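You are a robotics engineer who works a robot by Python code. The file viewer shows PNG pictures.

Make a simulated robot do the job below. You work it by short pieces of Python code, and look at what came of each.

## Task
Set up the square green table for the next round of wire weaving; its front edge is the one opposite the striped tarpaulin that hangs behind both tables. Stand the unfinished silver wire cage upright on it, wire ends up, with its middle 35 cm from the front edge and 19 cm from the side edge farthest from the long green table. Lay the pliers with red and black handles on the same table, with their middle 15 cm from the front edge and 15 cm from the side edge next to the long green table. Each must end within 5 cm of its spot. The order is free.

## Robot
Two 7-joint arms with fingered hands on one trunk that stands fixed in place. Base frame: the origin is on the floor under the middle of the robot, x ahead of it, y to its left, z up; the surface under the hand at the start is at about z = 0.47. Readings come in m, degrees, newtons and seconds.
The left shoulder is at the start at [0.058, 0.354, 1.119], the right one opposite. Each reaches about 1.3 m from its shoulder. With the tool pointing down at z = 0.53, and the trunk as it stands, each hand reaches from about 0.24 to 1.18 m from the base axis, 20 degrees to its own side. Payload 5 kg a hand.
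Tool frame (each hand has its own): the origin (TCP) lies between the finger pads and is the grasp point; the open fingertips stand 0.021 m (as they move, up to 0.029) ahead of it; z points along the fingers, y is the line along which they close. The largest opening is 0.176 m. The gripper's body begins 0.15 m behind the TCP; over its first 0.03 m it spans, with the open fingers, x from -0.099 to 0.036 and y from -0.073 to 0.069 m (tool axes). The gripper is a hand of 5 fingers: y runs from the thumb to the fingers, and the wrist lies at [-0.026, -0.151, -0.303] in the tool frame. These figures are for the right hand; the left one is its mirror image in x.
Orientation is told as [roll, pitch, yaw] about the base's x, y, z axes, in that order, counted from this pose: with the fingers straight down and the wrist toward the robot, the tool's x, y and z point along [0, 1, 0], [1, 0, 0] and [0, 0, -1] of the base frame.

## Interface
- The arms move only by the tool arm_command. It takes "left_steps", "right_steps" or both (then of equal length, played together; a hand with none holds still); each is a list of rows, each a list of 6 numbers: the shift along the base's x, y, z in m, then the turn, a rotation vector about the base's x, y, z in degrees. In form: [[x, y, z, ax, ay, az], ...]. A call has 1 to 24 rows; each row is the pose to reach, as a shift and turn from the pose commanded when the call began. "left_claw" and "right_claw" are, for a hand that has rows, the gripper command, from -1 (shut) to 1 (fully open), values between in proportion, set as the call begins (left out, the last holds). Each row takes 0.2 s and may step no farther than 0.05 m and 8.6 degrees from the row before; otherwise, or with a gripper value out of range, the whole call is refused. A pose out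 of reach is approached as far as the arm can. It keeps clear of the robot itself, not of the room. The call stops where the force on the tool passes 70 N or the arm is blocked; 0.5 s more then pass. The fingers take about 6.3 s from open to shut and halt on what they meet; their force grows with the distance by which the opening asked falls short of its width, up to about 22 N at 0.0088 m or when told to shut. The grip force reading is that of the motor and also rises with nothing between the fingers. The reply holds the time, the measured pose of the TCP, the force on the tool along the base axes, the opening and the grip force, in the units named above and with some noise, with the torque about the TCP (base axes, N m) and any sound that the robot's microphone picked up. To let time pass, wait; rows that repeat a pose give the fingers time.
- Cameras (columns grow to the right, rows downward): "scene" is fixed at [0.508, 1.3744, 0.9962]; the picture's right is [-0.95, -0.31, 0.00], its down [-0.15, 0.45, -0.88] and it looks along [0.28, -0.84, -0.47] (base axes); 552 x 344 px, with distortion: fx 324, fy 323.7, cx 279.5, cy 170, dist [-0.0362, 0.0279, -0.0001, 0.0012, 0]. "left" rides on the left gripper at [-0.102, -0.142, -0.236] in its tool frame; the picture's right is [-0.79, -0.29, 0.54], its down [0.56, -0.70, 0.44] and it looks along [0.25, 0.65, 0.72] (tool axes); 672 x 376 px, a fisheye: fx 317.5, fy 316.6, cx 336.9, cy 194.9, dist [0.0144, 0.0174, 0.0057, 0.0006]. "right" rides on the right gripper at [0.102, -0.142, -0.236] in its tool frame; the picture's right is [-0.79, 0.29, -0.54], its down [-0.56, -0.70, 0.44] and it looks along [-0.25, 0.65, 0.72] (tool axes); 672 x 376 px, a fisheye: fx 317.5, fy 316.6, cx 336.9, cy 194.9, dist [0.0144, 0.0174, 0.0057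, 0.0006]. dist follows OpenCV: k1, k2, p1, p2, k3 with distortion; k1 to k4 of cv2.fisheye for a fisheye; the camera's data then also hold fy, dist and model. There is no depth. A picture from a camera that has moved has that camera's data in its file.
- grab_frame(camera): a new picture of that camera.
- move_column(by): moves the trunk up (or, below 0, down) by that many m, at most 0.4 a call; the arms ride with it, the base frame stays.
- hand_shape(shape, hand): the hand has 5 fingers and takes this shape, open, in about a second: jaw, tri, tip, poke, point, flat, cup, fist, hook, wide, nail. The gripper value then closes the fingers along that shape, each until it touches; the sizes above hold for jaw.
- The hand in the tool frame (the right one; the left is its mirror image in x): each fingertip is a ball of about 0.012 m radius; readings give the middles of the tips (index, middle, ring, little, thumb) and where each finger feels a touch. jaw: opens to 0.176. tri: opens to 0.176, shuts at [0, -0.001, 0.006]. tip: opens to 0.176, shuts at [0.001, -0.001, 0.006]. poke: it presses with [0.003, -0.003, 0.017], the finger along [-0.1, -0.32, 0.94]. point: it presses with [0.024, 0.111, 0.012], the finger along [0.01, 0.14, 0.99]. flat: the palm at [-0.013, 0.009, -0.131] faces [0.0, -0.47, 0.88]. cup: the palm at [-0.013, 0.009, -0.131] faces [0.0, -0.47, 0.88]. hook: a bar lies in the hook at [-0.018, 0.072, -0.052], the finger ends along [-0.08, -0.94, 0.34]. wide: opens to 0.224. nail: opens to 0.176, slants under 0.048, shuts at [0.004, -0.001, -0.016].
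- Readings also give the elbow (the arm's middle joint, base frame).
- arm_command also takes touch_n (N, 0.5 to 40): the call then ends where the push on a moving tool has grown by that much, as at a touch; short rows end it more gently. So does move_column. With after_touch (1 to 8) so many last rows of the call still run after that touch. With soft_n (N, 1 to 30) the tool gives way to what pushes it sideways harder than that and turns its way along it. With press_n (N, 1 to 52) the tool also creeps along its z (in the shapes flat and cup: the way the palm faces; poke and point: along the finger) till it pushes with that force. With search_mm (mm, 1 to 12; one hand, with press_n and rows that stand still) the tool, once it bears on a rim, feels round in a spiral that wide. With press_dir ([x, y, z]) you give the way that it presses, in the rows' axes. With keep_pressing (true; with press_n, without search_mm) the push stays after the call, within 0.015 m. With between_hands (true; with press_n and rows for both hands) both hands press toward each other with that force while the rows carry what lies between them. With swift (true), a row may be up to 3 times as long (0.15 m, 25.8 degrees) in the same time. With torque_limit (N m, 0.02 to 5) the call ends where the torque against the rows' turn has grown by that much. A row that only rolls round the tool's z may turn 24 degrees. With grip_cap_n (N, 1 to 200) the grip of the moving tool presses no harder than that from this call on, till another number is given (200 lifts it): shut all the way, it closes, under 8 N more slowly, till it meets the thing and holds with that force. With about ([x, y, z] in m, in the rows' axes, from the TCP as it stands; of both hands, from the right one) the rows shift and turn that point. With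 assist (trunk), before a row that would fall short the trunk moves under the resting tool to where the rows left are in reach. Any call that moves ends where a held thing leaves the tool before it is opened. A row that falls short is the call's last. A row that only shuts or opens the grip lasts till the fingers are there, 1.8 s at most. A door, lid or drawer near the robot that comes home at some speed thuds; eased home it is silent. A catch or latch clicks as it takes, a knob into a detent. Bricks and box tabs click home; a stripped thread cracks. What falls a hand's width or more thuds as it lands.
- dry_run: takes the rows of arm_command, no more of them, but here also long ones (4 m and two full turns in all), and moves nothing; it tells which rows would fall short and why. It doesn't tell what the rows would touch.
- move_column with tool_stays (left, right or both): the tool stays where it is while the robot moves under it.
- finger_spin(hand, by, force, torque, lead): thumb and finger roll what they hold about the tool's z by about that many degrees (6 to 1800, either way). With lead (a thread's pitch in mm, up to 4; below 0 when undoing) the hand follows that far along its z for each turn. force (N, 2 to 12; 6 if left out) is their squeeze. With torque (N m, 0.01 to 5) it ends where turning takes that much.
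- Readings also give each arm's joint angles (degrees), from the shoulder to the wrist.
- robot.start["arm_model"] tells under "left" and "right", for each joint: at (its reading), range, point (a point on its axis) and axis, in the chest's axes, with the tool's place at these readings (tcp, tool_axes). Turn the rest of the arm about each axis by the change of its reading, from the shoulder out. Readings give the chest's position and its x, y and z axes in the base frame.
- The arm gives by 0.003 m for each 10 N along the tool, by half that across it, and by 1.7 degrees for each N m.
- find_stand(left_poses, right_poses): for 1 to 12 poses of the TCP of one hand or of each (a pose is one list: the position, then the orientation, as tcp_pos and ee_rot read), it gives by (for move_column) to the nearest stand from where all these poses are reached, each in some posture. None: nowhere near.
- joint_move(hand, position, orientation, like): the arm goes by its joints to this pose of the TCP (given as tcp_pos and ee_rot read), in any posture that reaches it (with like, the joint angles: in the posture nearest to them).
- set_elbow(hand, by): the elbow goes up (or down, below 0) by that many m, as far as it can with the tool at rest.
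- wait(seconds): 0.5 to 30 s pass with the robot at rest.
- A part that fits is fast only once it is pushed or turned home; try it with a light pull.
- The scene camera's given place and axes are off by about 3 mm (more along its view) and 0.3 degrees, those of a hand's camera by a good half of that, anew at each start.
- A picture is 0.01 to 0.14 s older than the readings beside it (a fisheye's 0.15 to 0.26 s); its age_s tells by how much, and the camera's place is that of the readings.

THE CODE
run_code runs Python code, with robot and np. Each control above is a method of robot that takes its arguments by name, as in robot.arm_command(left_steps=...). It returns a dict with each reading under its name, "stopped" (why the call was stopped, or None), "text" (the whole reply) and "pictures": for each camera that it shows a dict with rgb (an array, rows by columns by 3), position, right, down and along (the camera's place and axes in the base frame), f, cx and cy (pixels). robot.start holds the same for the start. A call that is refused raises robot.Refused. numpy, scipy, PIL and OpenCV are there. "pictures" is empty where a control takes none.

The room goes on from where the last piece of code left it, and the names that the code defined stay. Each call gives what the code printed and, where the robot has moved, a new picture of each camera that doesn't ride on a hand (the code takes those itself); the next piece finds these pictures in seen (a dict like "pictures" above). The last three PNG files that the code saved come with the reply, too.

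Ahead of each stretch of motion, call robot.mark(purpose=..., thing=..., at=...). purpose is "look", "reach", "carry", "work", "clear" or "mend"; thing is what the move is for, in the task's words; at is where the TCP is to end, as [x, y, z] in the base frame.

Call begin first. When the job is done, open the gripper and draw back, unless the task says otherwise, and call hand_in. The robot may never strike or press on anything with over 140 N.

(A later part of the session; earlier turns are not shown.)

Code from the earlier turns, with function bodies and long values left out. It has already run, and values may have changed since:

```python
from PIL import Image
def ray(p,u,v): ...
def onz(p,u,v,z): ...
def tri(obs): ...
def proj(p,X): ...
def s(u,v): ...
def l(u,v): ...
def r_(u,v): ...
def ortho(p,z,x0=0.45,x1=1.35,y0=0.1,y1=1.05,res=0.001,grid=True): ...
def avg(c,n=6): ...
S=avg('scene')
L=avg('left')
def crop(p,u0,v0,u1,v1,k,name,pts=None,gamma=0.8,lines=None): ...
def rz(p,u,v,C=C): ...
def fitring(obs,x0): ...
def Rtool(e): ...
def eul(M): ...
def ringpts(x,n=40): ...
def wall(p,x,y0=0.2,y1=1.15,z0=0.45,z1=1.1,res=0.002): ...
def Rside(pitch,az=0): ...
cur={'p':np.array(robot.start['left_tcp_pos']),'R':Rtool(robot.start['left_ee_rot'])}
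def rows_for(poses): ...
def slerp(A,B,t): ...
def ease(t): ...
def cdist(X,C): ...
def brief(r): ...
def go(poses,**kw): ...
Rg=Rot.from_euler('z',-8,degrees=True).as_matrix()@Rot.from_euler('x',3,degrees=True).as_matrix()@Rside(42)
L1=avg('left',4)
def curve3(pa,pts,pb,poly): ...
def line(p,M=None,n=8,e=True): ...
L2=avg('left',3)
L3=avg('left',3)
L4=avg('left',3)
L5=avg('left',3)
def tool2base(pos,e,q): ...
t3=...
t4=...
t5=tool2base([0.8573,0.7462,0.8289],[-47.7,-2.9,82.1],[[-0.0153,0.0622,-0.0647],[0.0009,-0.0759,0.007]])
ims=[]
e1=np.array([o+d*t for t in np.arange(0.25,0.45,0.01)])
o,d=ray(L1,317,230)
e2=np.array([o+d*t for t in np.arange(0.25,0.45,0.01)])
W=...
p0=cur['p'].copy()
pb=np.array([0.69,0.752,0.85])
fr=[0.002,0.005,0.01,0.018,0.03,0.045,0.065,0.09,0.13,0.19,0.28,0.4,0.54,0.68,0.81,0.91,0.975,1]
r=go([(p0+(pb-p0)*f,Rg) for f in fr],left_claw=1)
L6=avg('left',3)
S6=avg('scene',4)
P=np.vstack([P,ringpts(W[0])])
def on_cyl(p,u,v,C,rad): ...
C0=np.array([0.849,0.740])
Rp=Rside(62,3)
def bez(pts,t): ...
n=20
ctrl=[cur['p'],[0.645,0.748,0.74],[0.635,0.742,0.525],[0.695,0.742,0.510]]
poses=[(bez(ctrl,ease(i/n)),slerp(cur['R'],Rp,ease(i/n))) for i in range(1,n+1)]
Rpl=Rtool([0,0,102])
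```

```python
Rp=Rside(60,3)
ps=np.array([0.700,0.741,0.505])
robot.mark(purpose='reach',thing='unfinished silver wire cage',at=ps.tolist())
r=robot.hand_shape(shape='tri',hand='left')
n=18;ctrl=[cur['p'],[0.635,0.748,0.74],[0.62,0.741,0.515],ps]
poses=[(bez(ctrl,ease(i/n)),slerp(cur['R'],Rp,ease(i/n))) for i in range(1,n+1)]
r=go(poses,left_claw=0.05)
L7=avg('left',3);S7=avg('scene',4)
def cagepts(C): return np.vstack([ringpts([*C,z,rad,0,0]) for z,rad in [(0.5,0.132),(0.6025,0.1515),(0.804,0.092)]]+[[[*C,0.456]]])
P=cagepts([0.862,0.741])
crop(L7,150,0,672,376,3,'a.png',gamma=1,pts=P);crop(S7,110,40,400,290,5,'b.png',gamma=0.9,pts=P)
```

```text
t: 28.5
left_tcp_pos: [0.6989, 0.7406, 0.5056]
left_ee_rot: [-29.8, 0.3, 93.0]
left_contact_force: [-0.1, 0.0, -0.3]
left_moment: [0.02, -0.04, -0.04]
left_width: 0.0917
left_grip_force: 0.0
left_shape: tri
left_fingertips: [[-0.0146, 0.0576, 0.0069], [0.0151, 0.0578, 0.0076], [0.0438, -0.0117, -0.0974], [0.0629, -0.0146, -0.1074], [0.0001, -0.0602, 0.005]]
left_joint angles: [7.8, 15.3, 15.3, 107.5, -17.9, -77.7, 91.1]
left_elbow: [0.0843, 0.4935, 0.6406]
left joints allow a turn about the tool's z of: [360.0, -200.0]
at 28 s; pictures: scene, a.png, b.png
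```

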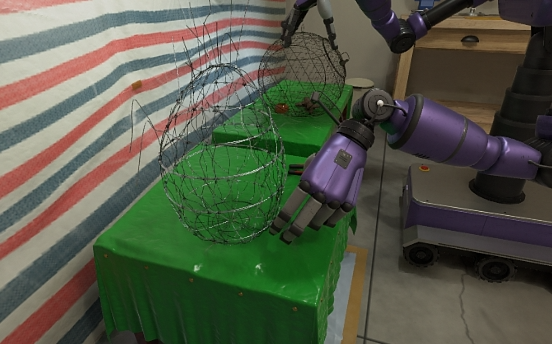

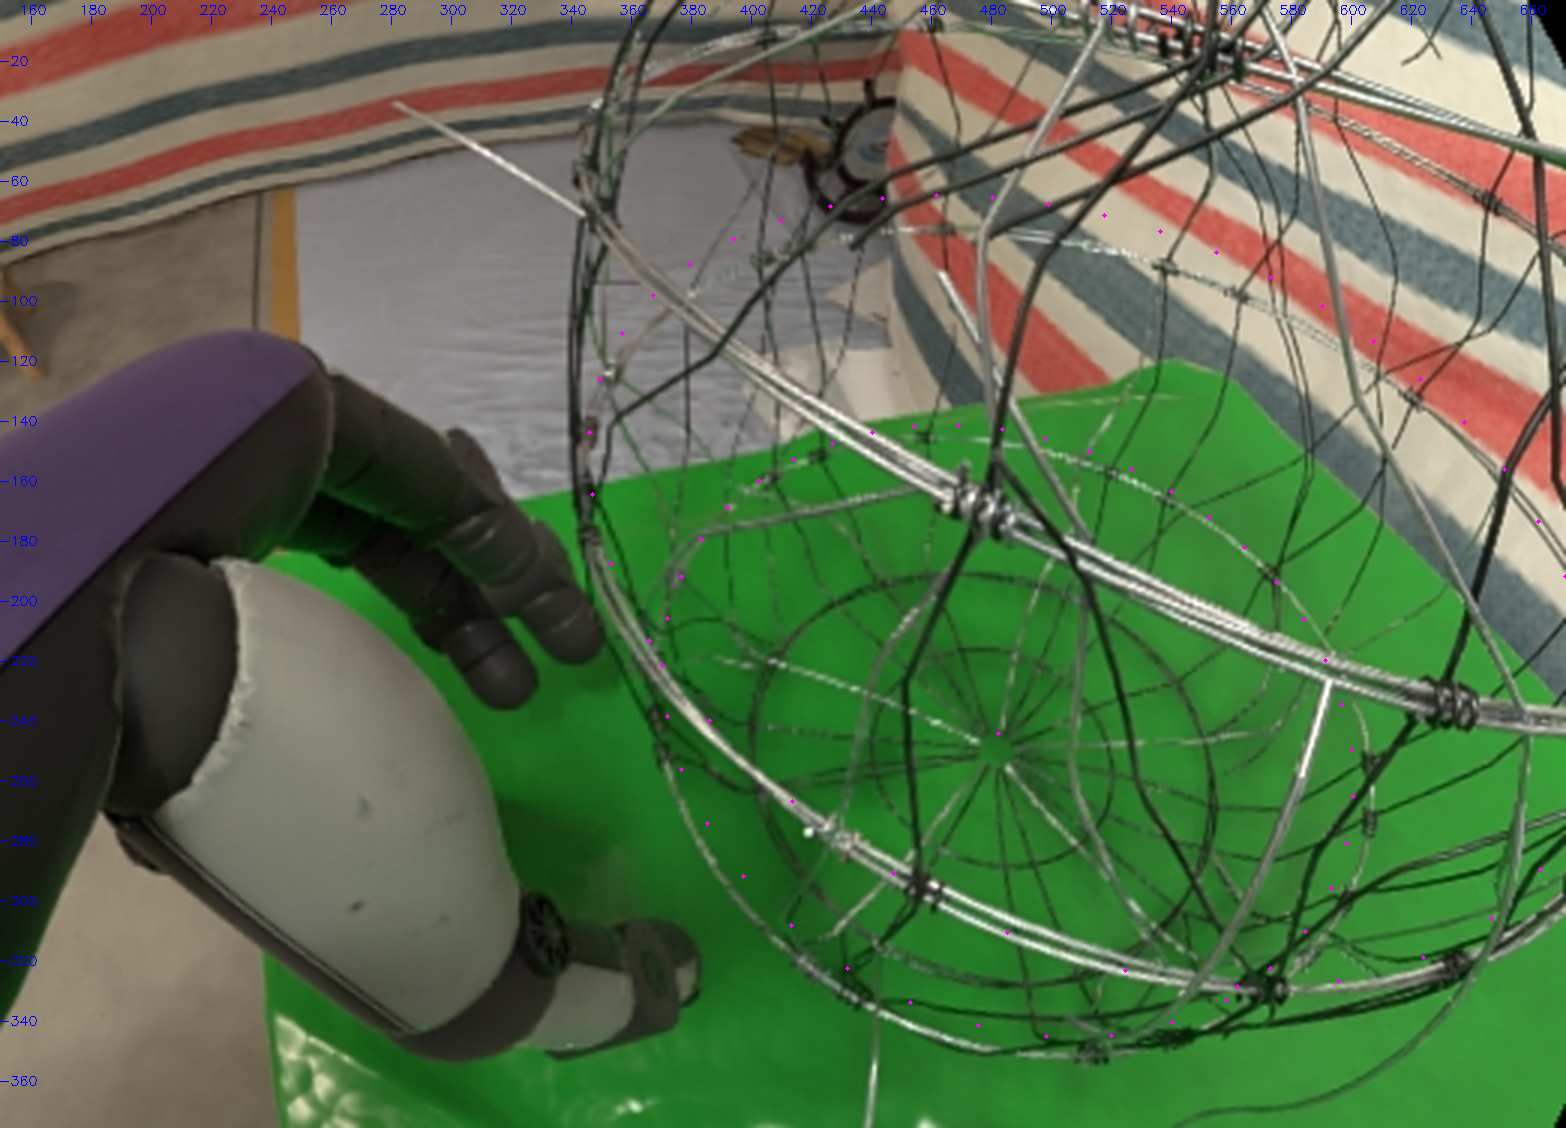

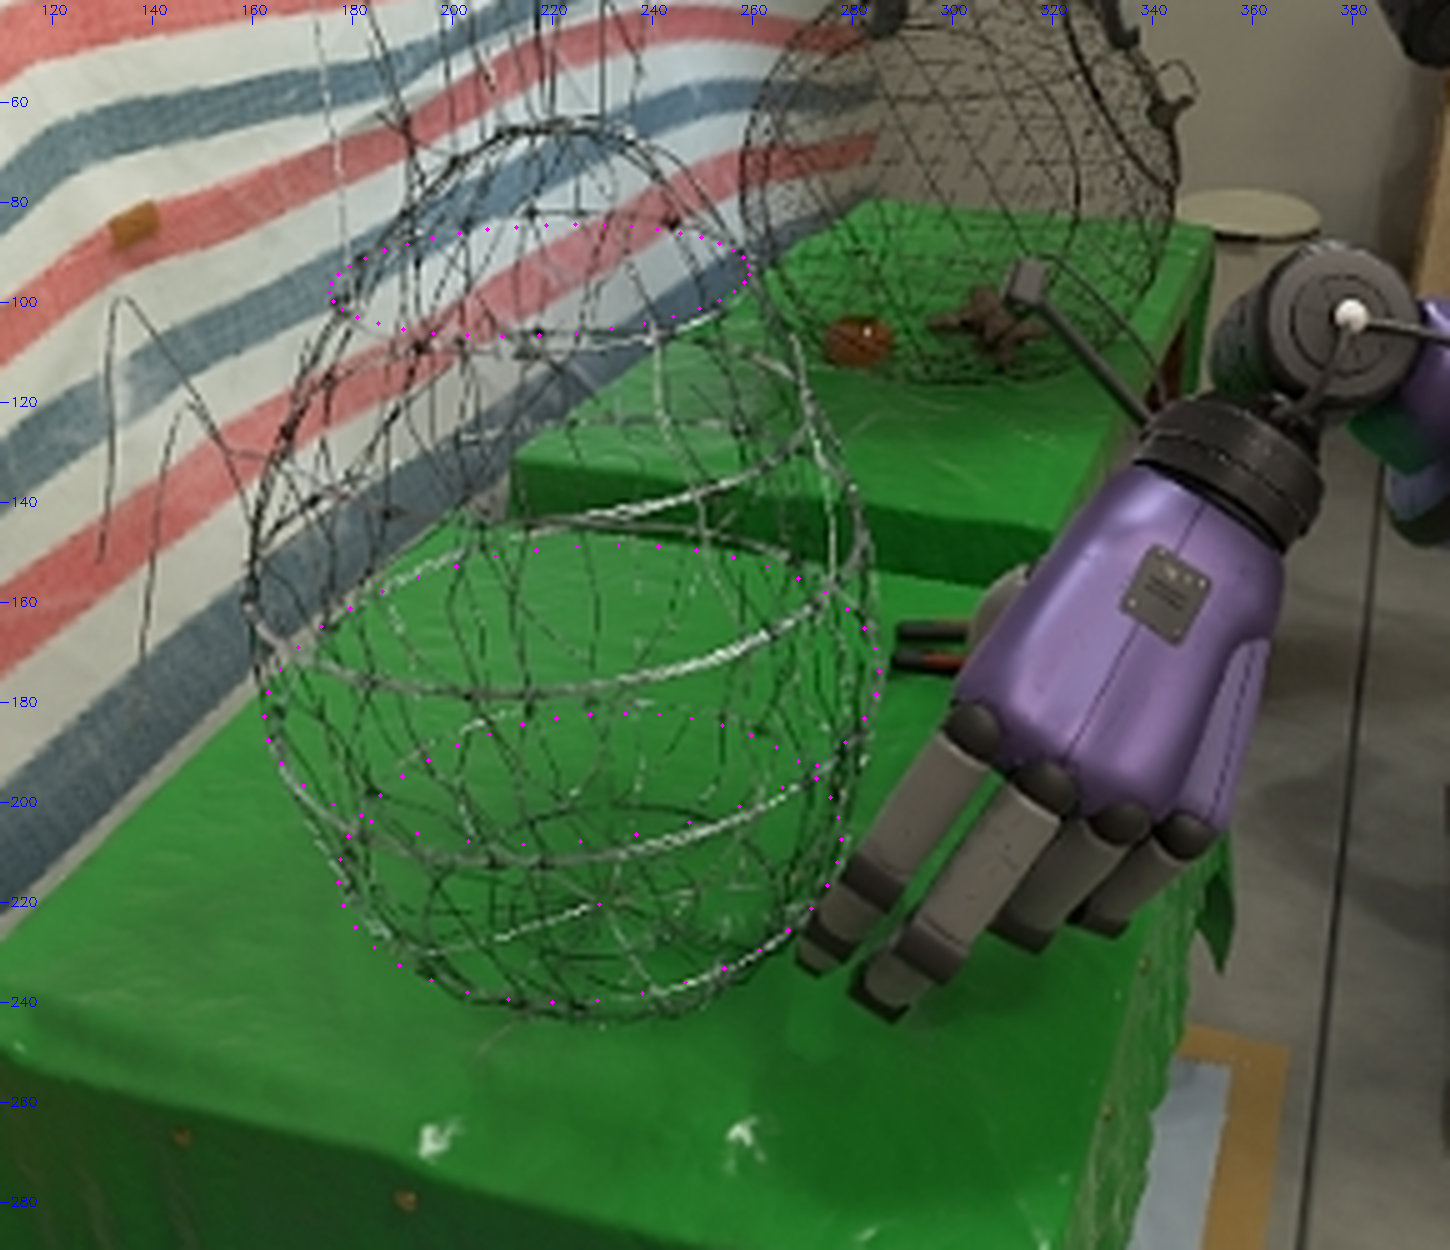

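```python
print('hub',tri([(L7,481.5,250),(S7,229.5,220.5)]),onz(L7,481.5,250,0.453))
robot.mark(purpose='work',thing='unfinished silver wire cage',at=[0.79,0.741,0.494])
poses=[(np.array([x,0.740,z]),Rp) for x,z in [(0.704,0.501),(0.709,0.497),(0.715,0.494)]+[(x,0.494) for x in np.arange(0.721,0.752,0.006)]]
r=go(poses,touch_n=10)
L8=avg('left',3);S8=avg('scene',4)
P=cagepts([0.89,0.739])
crop(L8,150,0,672,376,3,'a.png',gamma=1,pts=P);crop(S8,90,0,380,270,5,'b.png',gamma=0.9,pts=P)
```

```text
hub (array([0.8625, 0.7367, 0.451 ]), [0.0022, 0.0022]) [0.8588 0.7352 0.453 ]
t: 31.2
left_tcp_pos: [0.7497, 0.7414, 0.4942]
left_ee_rot: [-29.9, 0.3, 93.0]
left_contact_force: [-0.9, 0.0, -1.3]
left_moment: [-0.02, 0.02, 0.02]
left_width: 0.0921
left_grip_force: 0.1
left_shape: tri
left_fingertips: [[-0.0146, 0.0576, 0.0069], [0.0151, 0.0578, 0.0076], [0.0438, -0.0117, -0.0974], [0.0629, -0.0146, -0.1074], [0.0001, -0.0602, 0.005]]
left_touch: [[-0.0245, 0.0542, 0.0117], -, -, -, [-0.0129, -0.0586, 0.0025]]
left_joint angles: [13.3, 15.2, 13.1, 100.4, -19.6, -76.0, 92.1]
left_elbow: [0.1349, 0.4929, 0.6433]
left joints allow a turn about the tool's z of: [360.0, -190.0]
at 31 s; pictures: scene, a.png, b.png
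```

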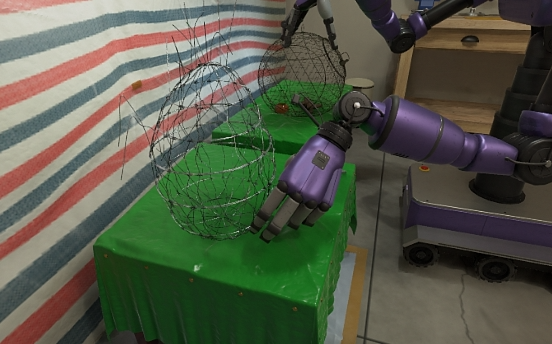

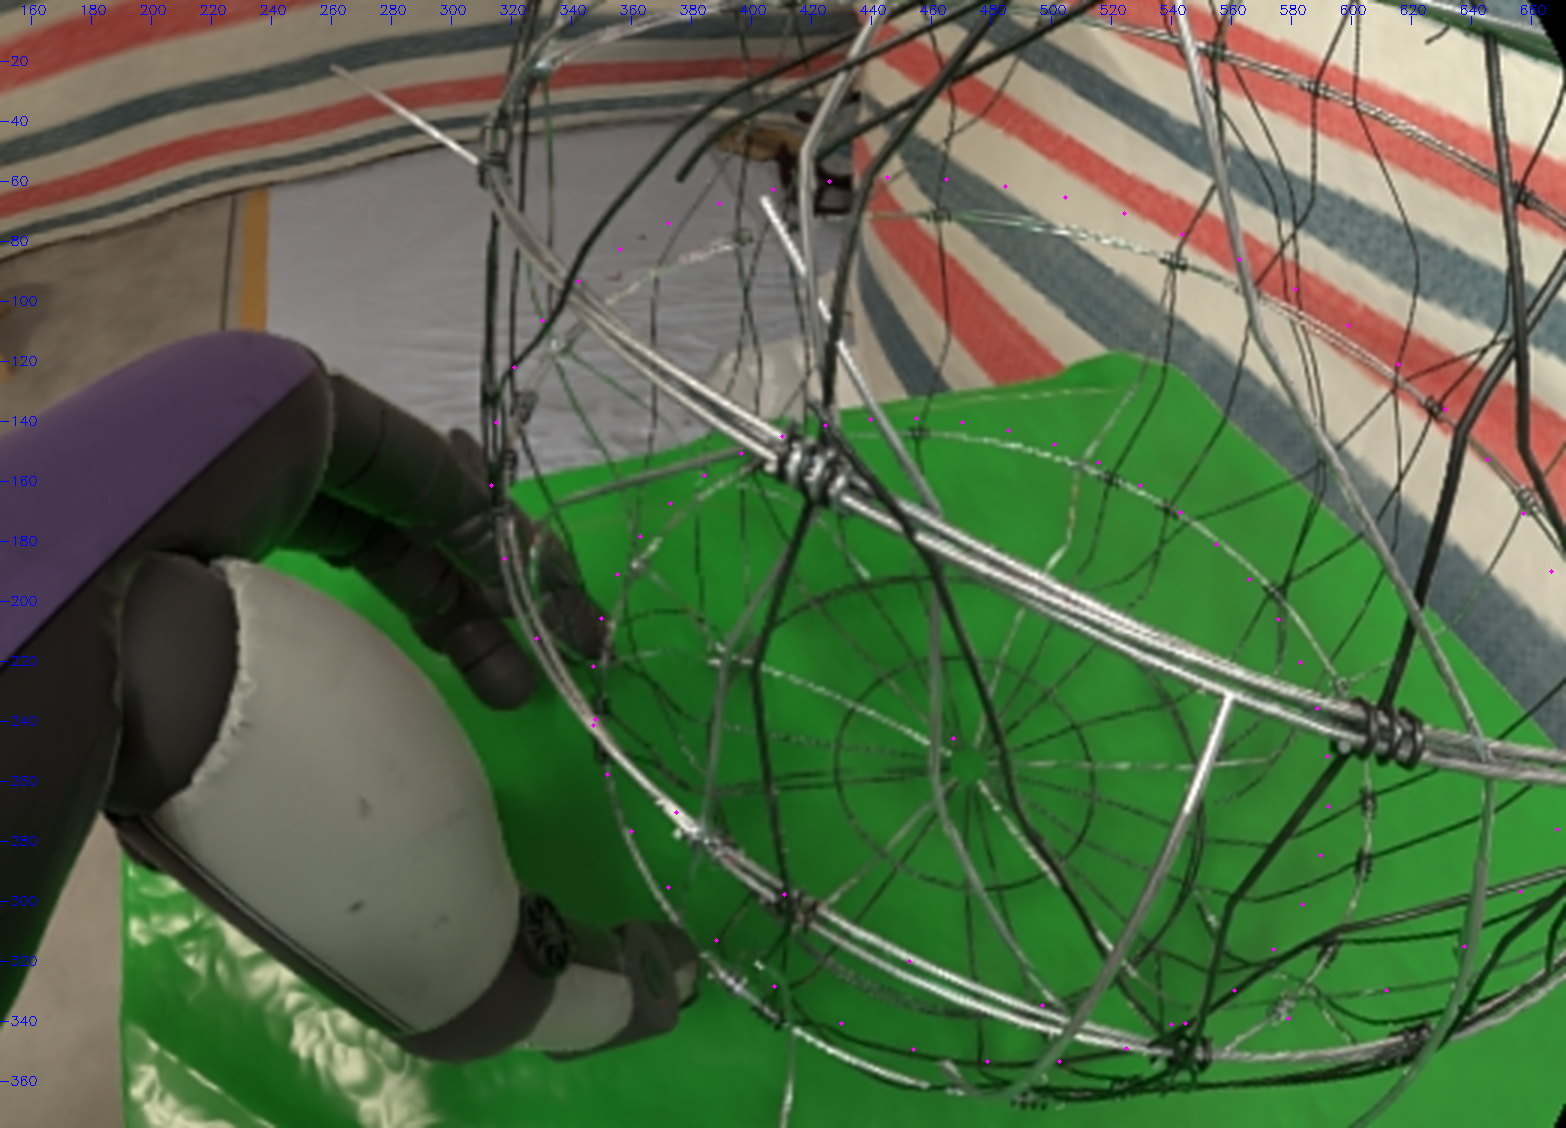

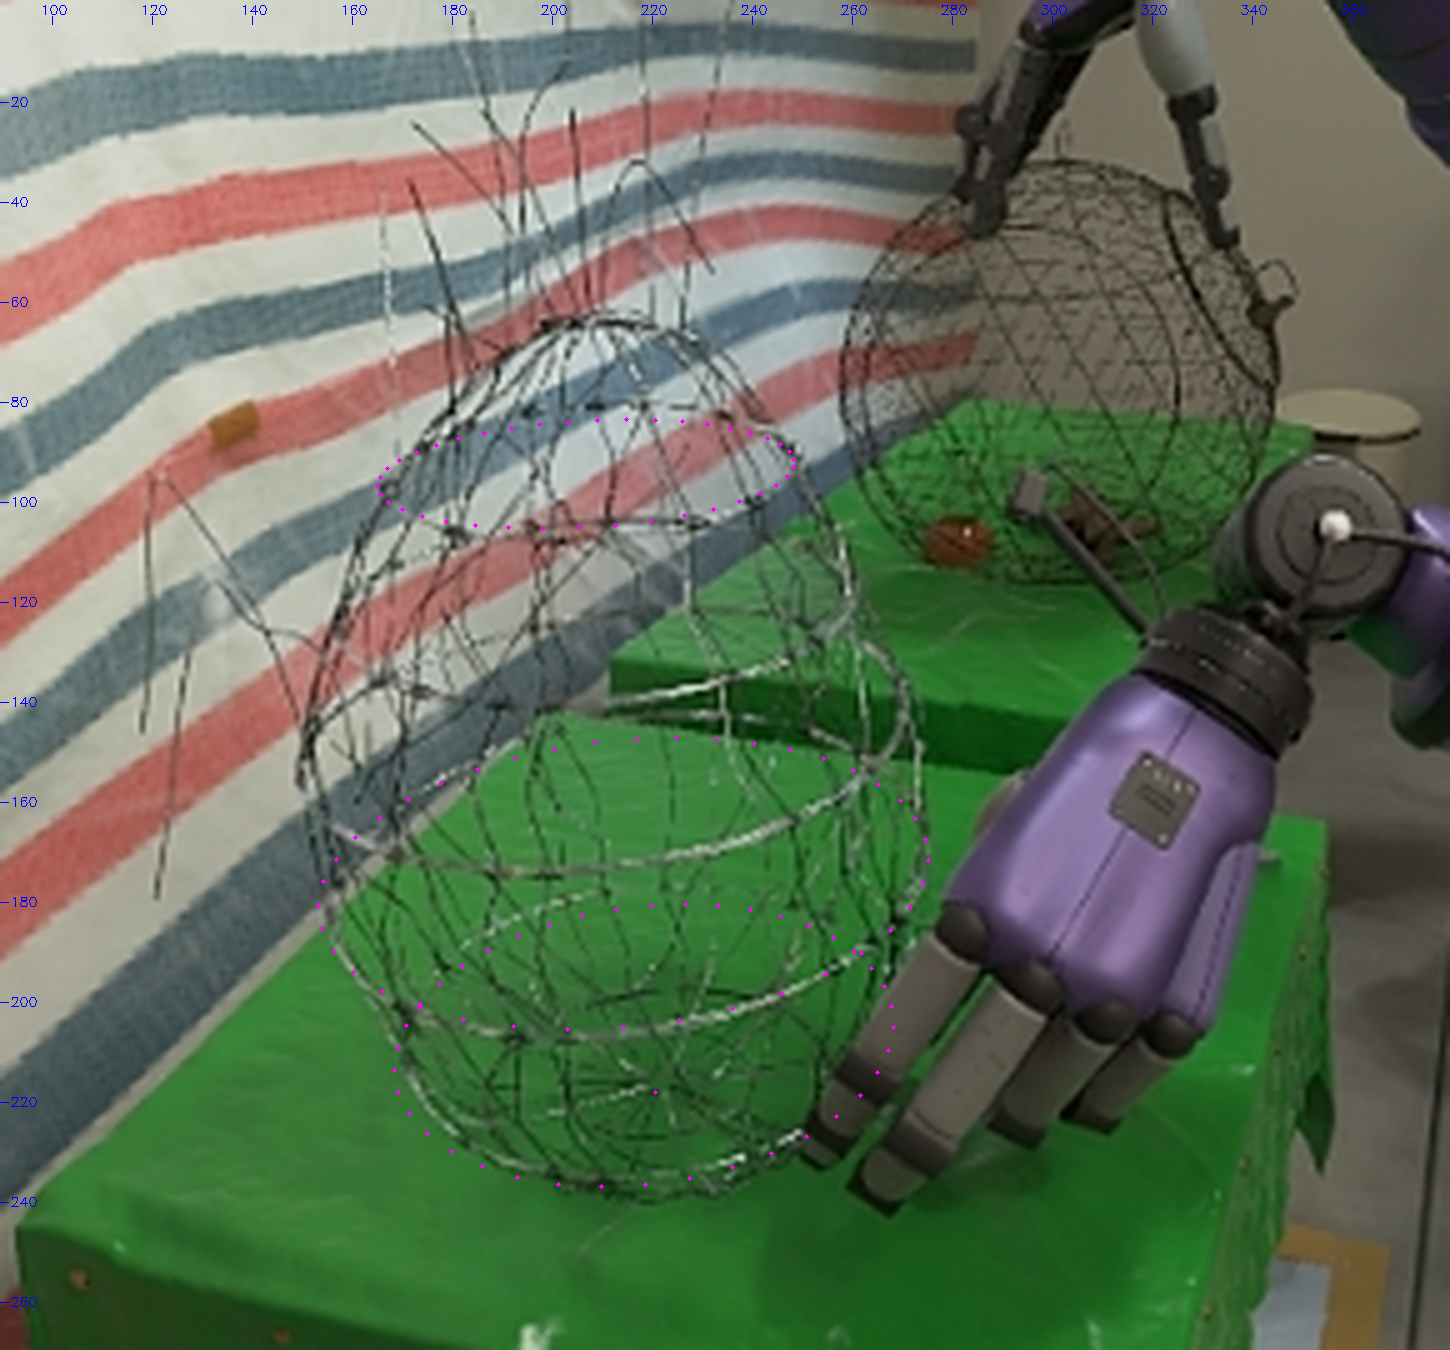

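```python
hub=tri([(L8,472,255),(S8,222,216.5)]);print('hub',hub,onz(L8,472,255,0.452))
d=np.array([0.928,0.741])-np.array([0.889,0.731])
pe=cur['p']+[*d,0]
robot.mark(purpose='work',thing='unfinished silver wire cage',at=pe.tolist())
r=go(line(pe,n=8,e=False),touch_n=8)
L9=avg('left',3);S9=avg('scene',4)
P=cagepts([0.929,0.742])
crop(L9,150,0,672,376,3,'a.png',gamma=1,pts=P);crop(S9,90,0,380,270,5,'b.png',gamma=0.9,pts=P)
```

```text
hub (array([0.8916, 0.7277, 0.4527]), [0.0004, 0.0004]) [0.8916 0.7279 0.452 ]
t: 33.3
left_tcp_pos: [0.7892, 0.7509, 0.4949]
left_ee_rot: [-29.9, 0.2, 92.9]
left_contact_force: [-1.3, -0.5, -0.9]
left_moment: [0.08, 0.02, -0.02]
left_width: 0.0921
left_grip_force: 0.1
left_shape: tri
left_fingertips: [[-0.0146, 0.0576, 0.0069], [0.0151, 0.0578, 0.0076], [0.0438, -0.0117, -0.0974], [0.0629, -0.0146, -0.1074], [0.0001, -0.0602, 0.005]]
left_touch: [-, -, -, -, [-0.0126, -0.0591, 0.0042]]
left_joint angles: [17.9, 16.1, 11.9, 94.8, -19.9, -74.8, 92.4]
left_elbow: [0.1684, 0.5001, 0.6539]
left joints allow a turn about the tool's z of: [360.0, -170.0]
at 33 s; pictures: scene, a.png, b.png
```

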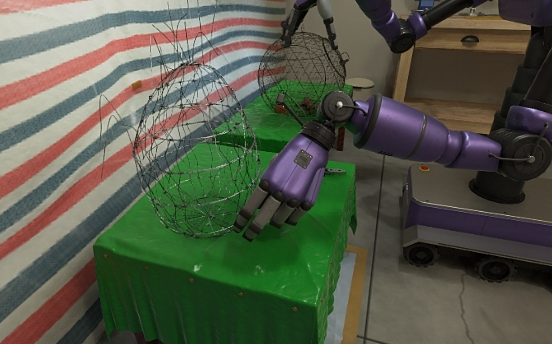

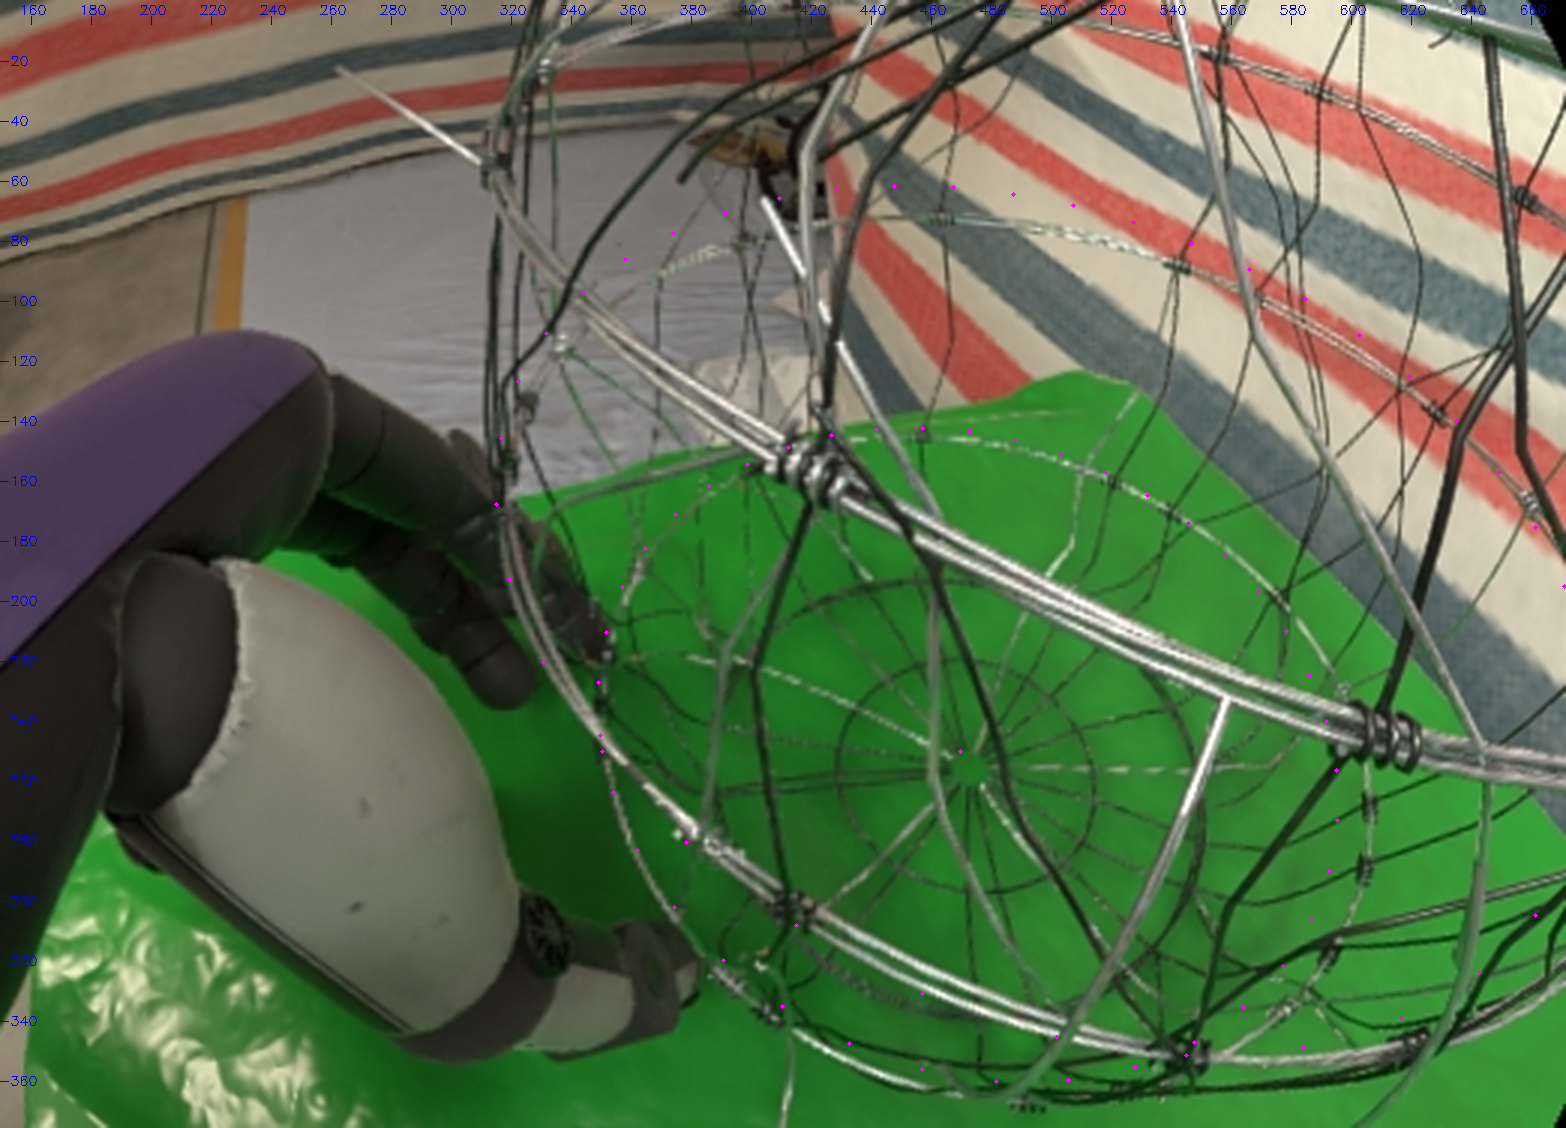

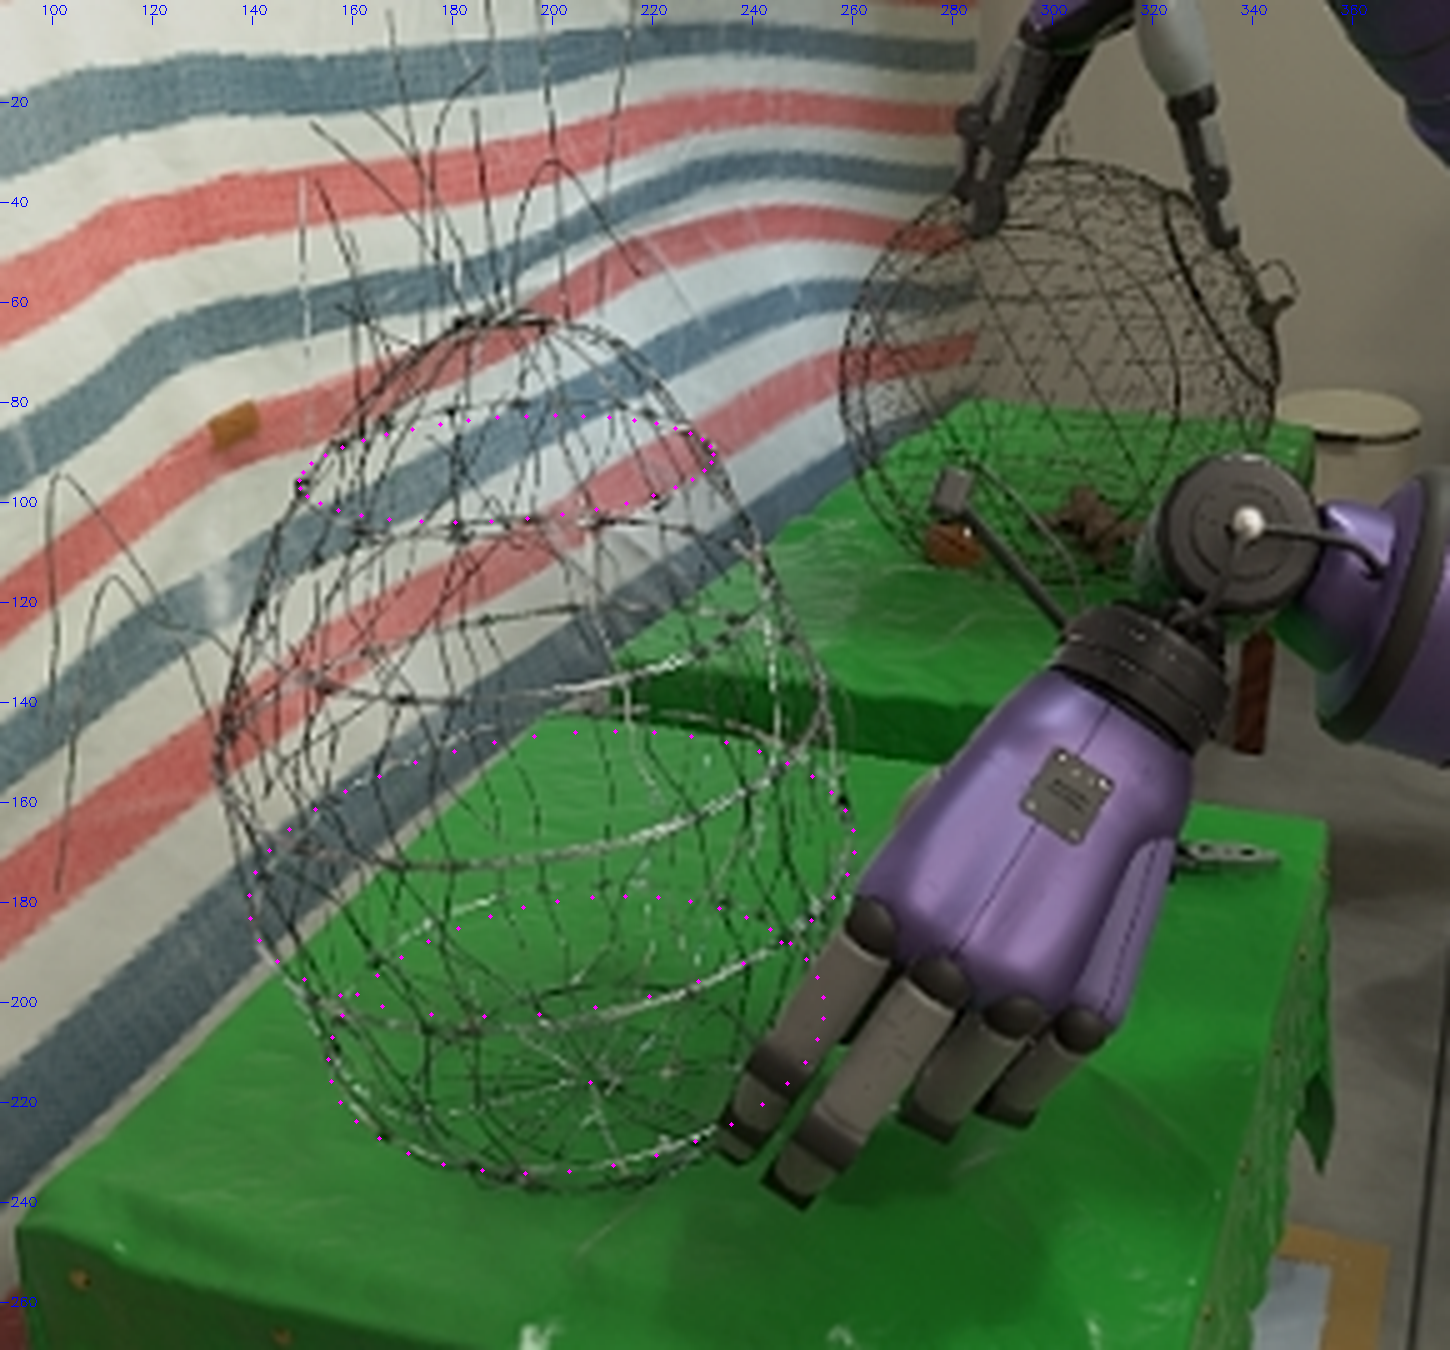

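```python
print('hub',onz(L9,473,255.5,0.452))
tip=np.array([0.599,0.367]);ax=np.array([np.cos(np.radians(11.7)),np.sin(np.radians(11.7))])
g=tip+ax*0.109
Rpl=Rtool([0,0,101.7]);pa=np.array([*g,0.515])
n=22;ctrl=[cur['p'],[0.69,0.752,0.50],[0.66,0.72,0.55],[0.70,0.40,0.60],pa]
poses=[(bez(ctrl,ease(i/n)),slerp(cur['R'],Rpl,ease(np.clip((i-5)/(n-7),0,1)))) for i in range(1,n+1)]
t=robot.dry_run(left_steps=rows_for(poses))['text'];print(t)
if t.startswith('every row'):
    robot.mark(purpose='reach',thing='pliers with red and black handles',at=[*g,0.471])
    r=go(poses,left_claw=-0.02)
    L10=avg('left',3);S10=avg('scene',4)
    Image.fromarray(np.hstack([ortho(p,0.459,0.56,0.84,0.27,0.5,0.0004) for p in (L,L10)])).save('c.png')
    crop(L10,150,0,672,376,3,'a.png',gamma=1,pts=np.array([[*g,0.459]]));crop(S10,90,0,400,270,5,'b.png',gamma=0.9,pts=P)
```

```text
hub [0.9316 0.7362 0.452 ]
every row is in reach
left fingertips at the last pose, as now bent (base frame): [[0.708, 0.449, 0.509], [0.678, 0.443, 0.509], [0.664, 0.368, 0.613], [0.646, 0.363, 0.624], [0.717, 0.33, 0.511]]
t: 38.2
left_tcp_pos: [0.7051, 0.3907, 0.5151]
left_ee_rot: [0.0, 0.1, 101.9]
left_contact_force: [0.3, -0.1, -0.5]
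left_moment: [-0.03, 0.0, -0.04]
left_width: 0.085
left_grip_force: 0.1
left_shape: tri
left_fingertips: [[-0.0155, 0.0561, 0.0062], [0.0151, 0.0559, 0.0065], [0.0438, -0.0117, -0.0974], [0.0631, -0.0148, -0.1081], [0.0004, -0.0563, 0.0053]]
left_joint angles: [29.0, -12.1, -1.2, 93.5, -52.5, -115.7, 85.0]
left_elbow: [0.2617, 0.249, 0.6762]
left joints allow a turn about the tool's z of: [320.0, -10.0]
at 38 s; pictures: scene, c.png, a.png, b.png
```

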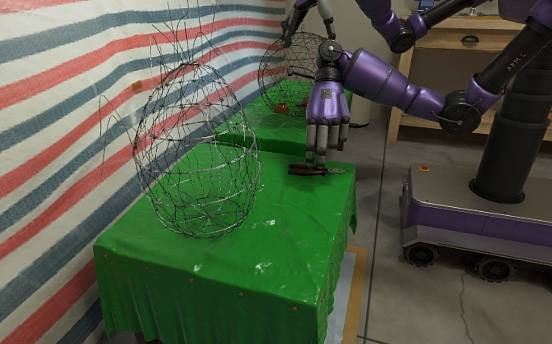

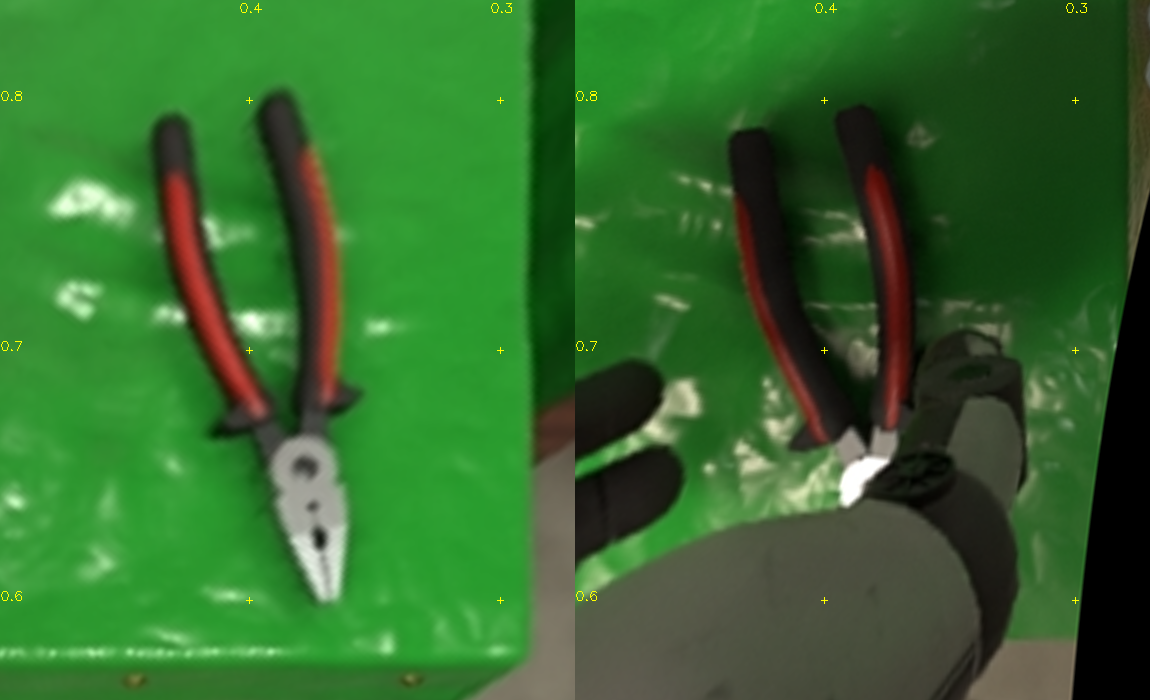

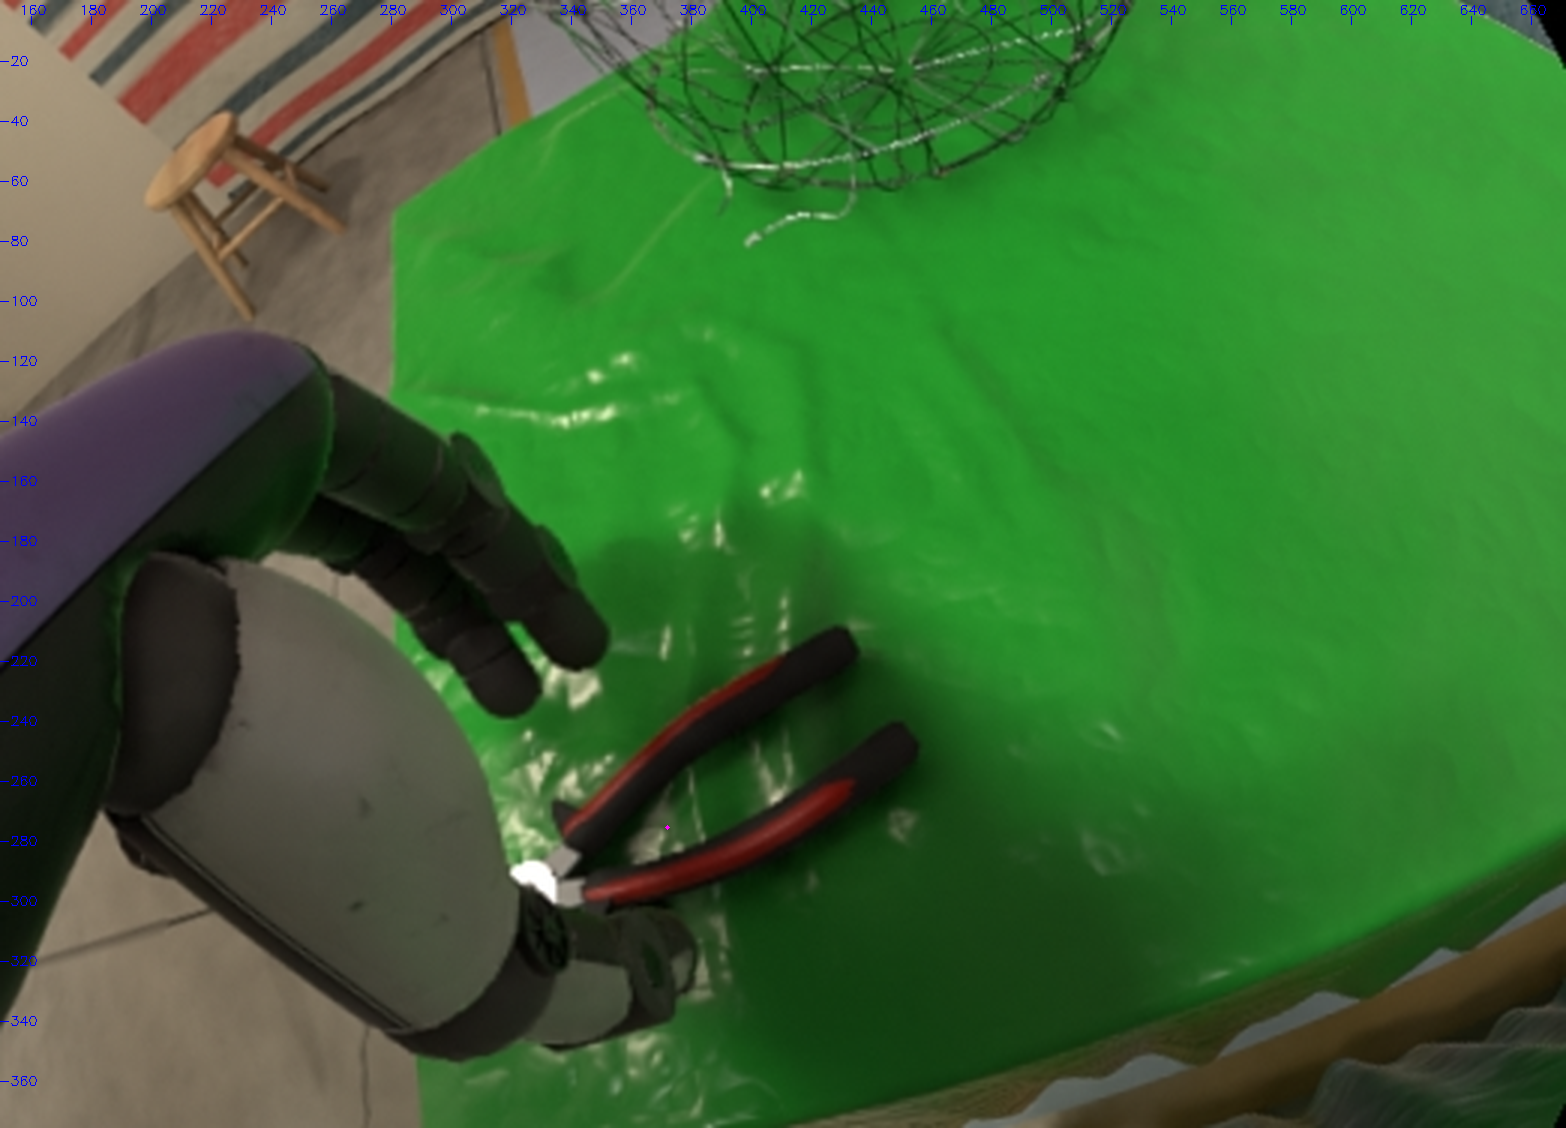

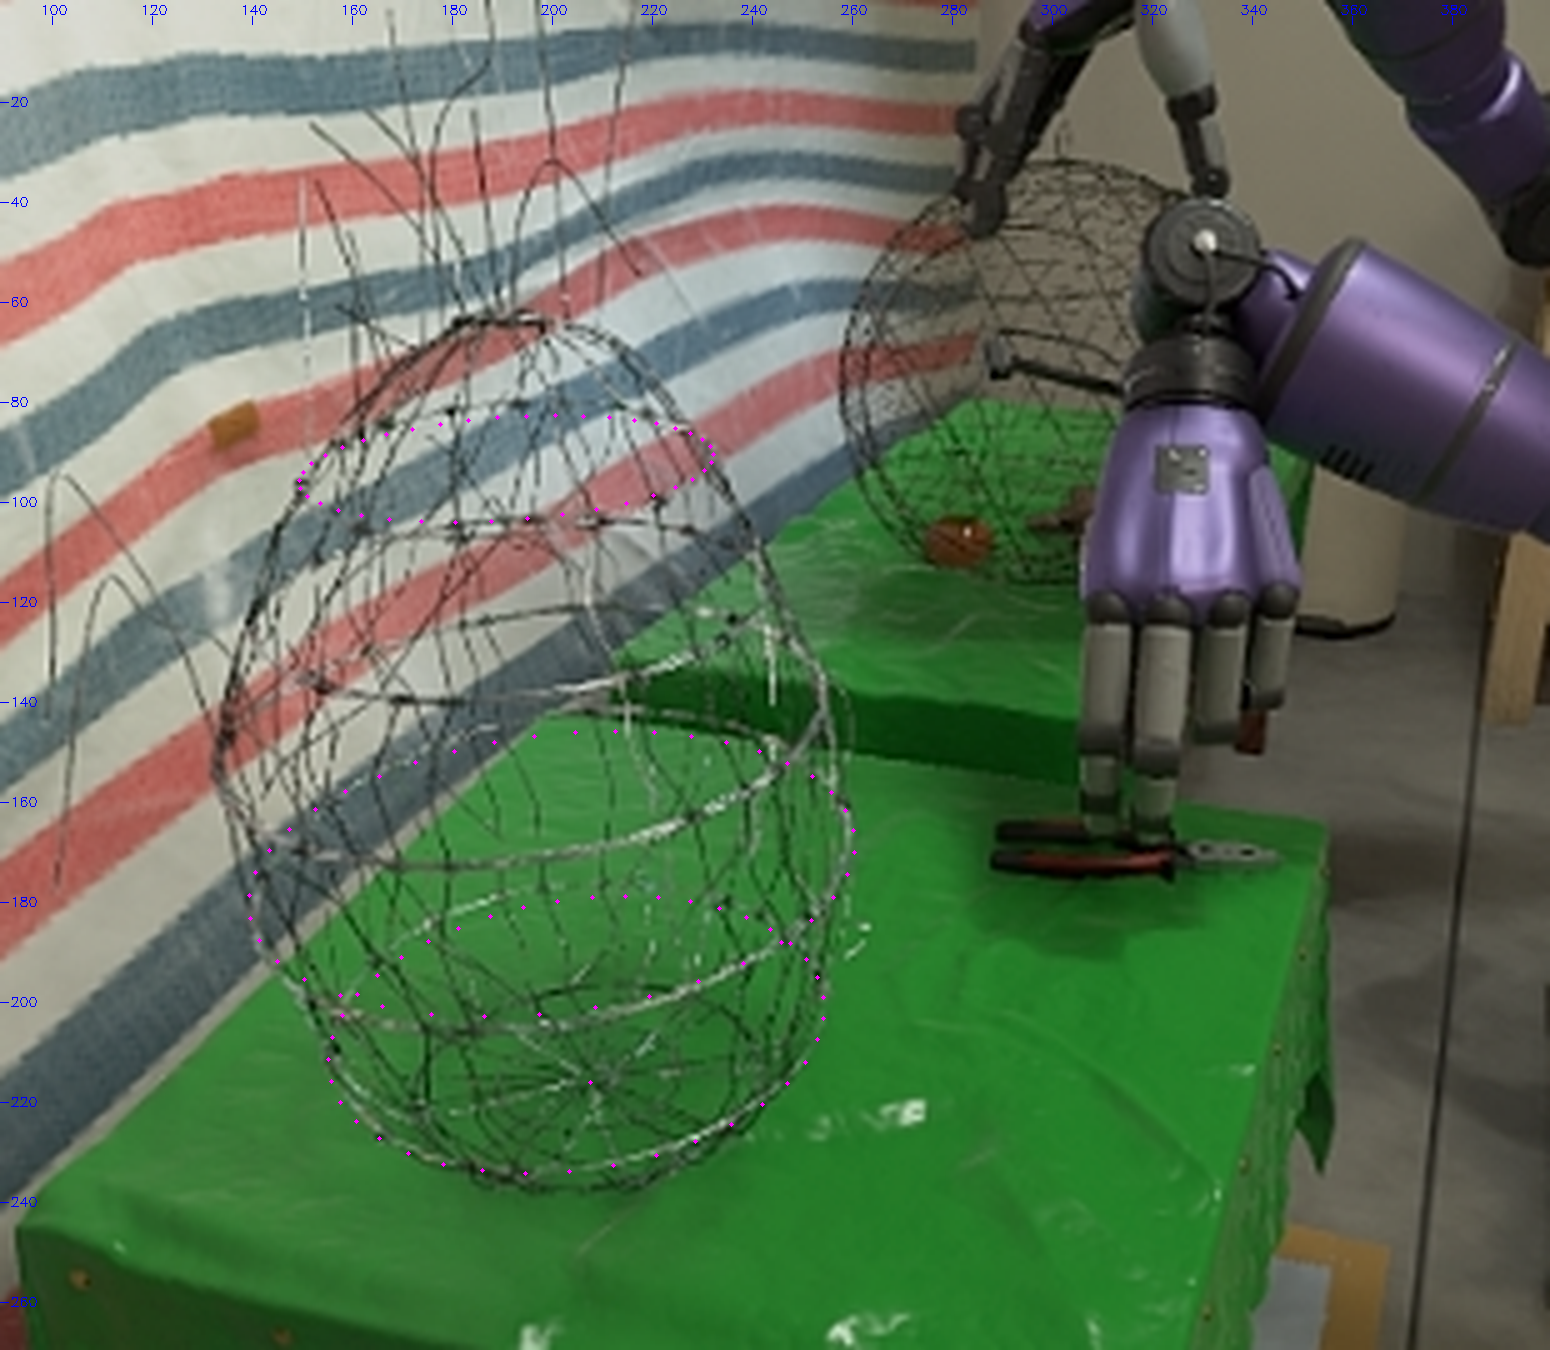

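```python
robot.mark(purpose='reach',thing='pliers with red and black handles',at=[0.704,0.389,0.470])
r=go(line([0.704,0.389,0.4695],n=8,e=False),touch_n=3)
if abs(r['left_tcp_pos'][2]-0.47)<0.004:
    r=go([(cur['p'],cur['R'])],left_claw=-1,grip_cap_n=20)
L11=avg('left',3);S11=avg('scene',4)
crop(L11,250,150,500,376,5,'a.png',gamma=0.7);crop(S11,270,110,370,200,10,'b.png',gamma=0.8)
```

```text
t: 40.9
left_tcp_pos: [0.7028, 0.3892, 0.4711]
left_ee_rot: [0.0, -0.1, 101.8]
left_contact_force: [0.1, -0.4, 0.0]
left_moment: [0.04, 0.03, 0.01]
left_width: 0.0864
left_grip_force: 0.1
left_shape: tri
left_fingertips: [[-0.0155, 0.0561, 0.0062], [0.0149, 0.056, 0.0067], [0.0438, -0.0117, -0.0974], [0.0631, -0.0148, -0.1081], [0.0004, -0.0563, 0.0053]]
left_touch: [[-0.0221, 0.058, 0.0218], -, -, -, -]
left_joint angles: [27.8, -7.1, -6.1, 90.0, -44.8, -116.0, 92.6]
left_elbow: [0.2549, 0.2859, 0.6624]
left joints allow a turn about the tool's z of: [320.0, -10.0]
stopped in row 8 (left hand): the force on the tool changed by as much as was asked; the commanded pose now lies on the row's line, as far along as the tool got
t: 43.6
left_tcp_pos: [0.7027, 0.3892, 0.4729]
left_ee_rot: [0.0, -0.1, 101.9]
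left_contact_force: [-0.6, 0.7, 2.6]
left_mean force: [-0.33, -0.17, 1.64]
left_moment: [0.03, 0.04, 0.05]
left_width: 0.0467
left_grip_force: 5.7
left_shape: tri
left_fingertips: [[-0.0147, 0.0421, 0.0067], [0.0153, 0.035, 0.0078], [0.0434, -0.0116, -0.1079], [0.0648, -0.0124, -0.1169], [-0.0006, -0.0347, 0.0043]]
left_touch: [[-0.0182, 0.0325, 0.0105], [0.0129, 0.0266, 0.0112], -, -, [-0.0038, -0.0253, 0.0099]]
left_joint angles: [27.8, -7.1, -6.1, 90.1, -44.8, -116.1, 92.6]
left_elbow: [0.2549, 0.2859, 0.6624]
left joints allow a turn about the tool's z of: [320.0, -10.0]
at 44 s; pictures: scene, a.png, b.png
```

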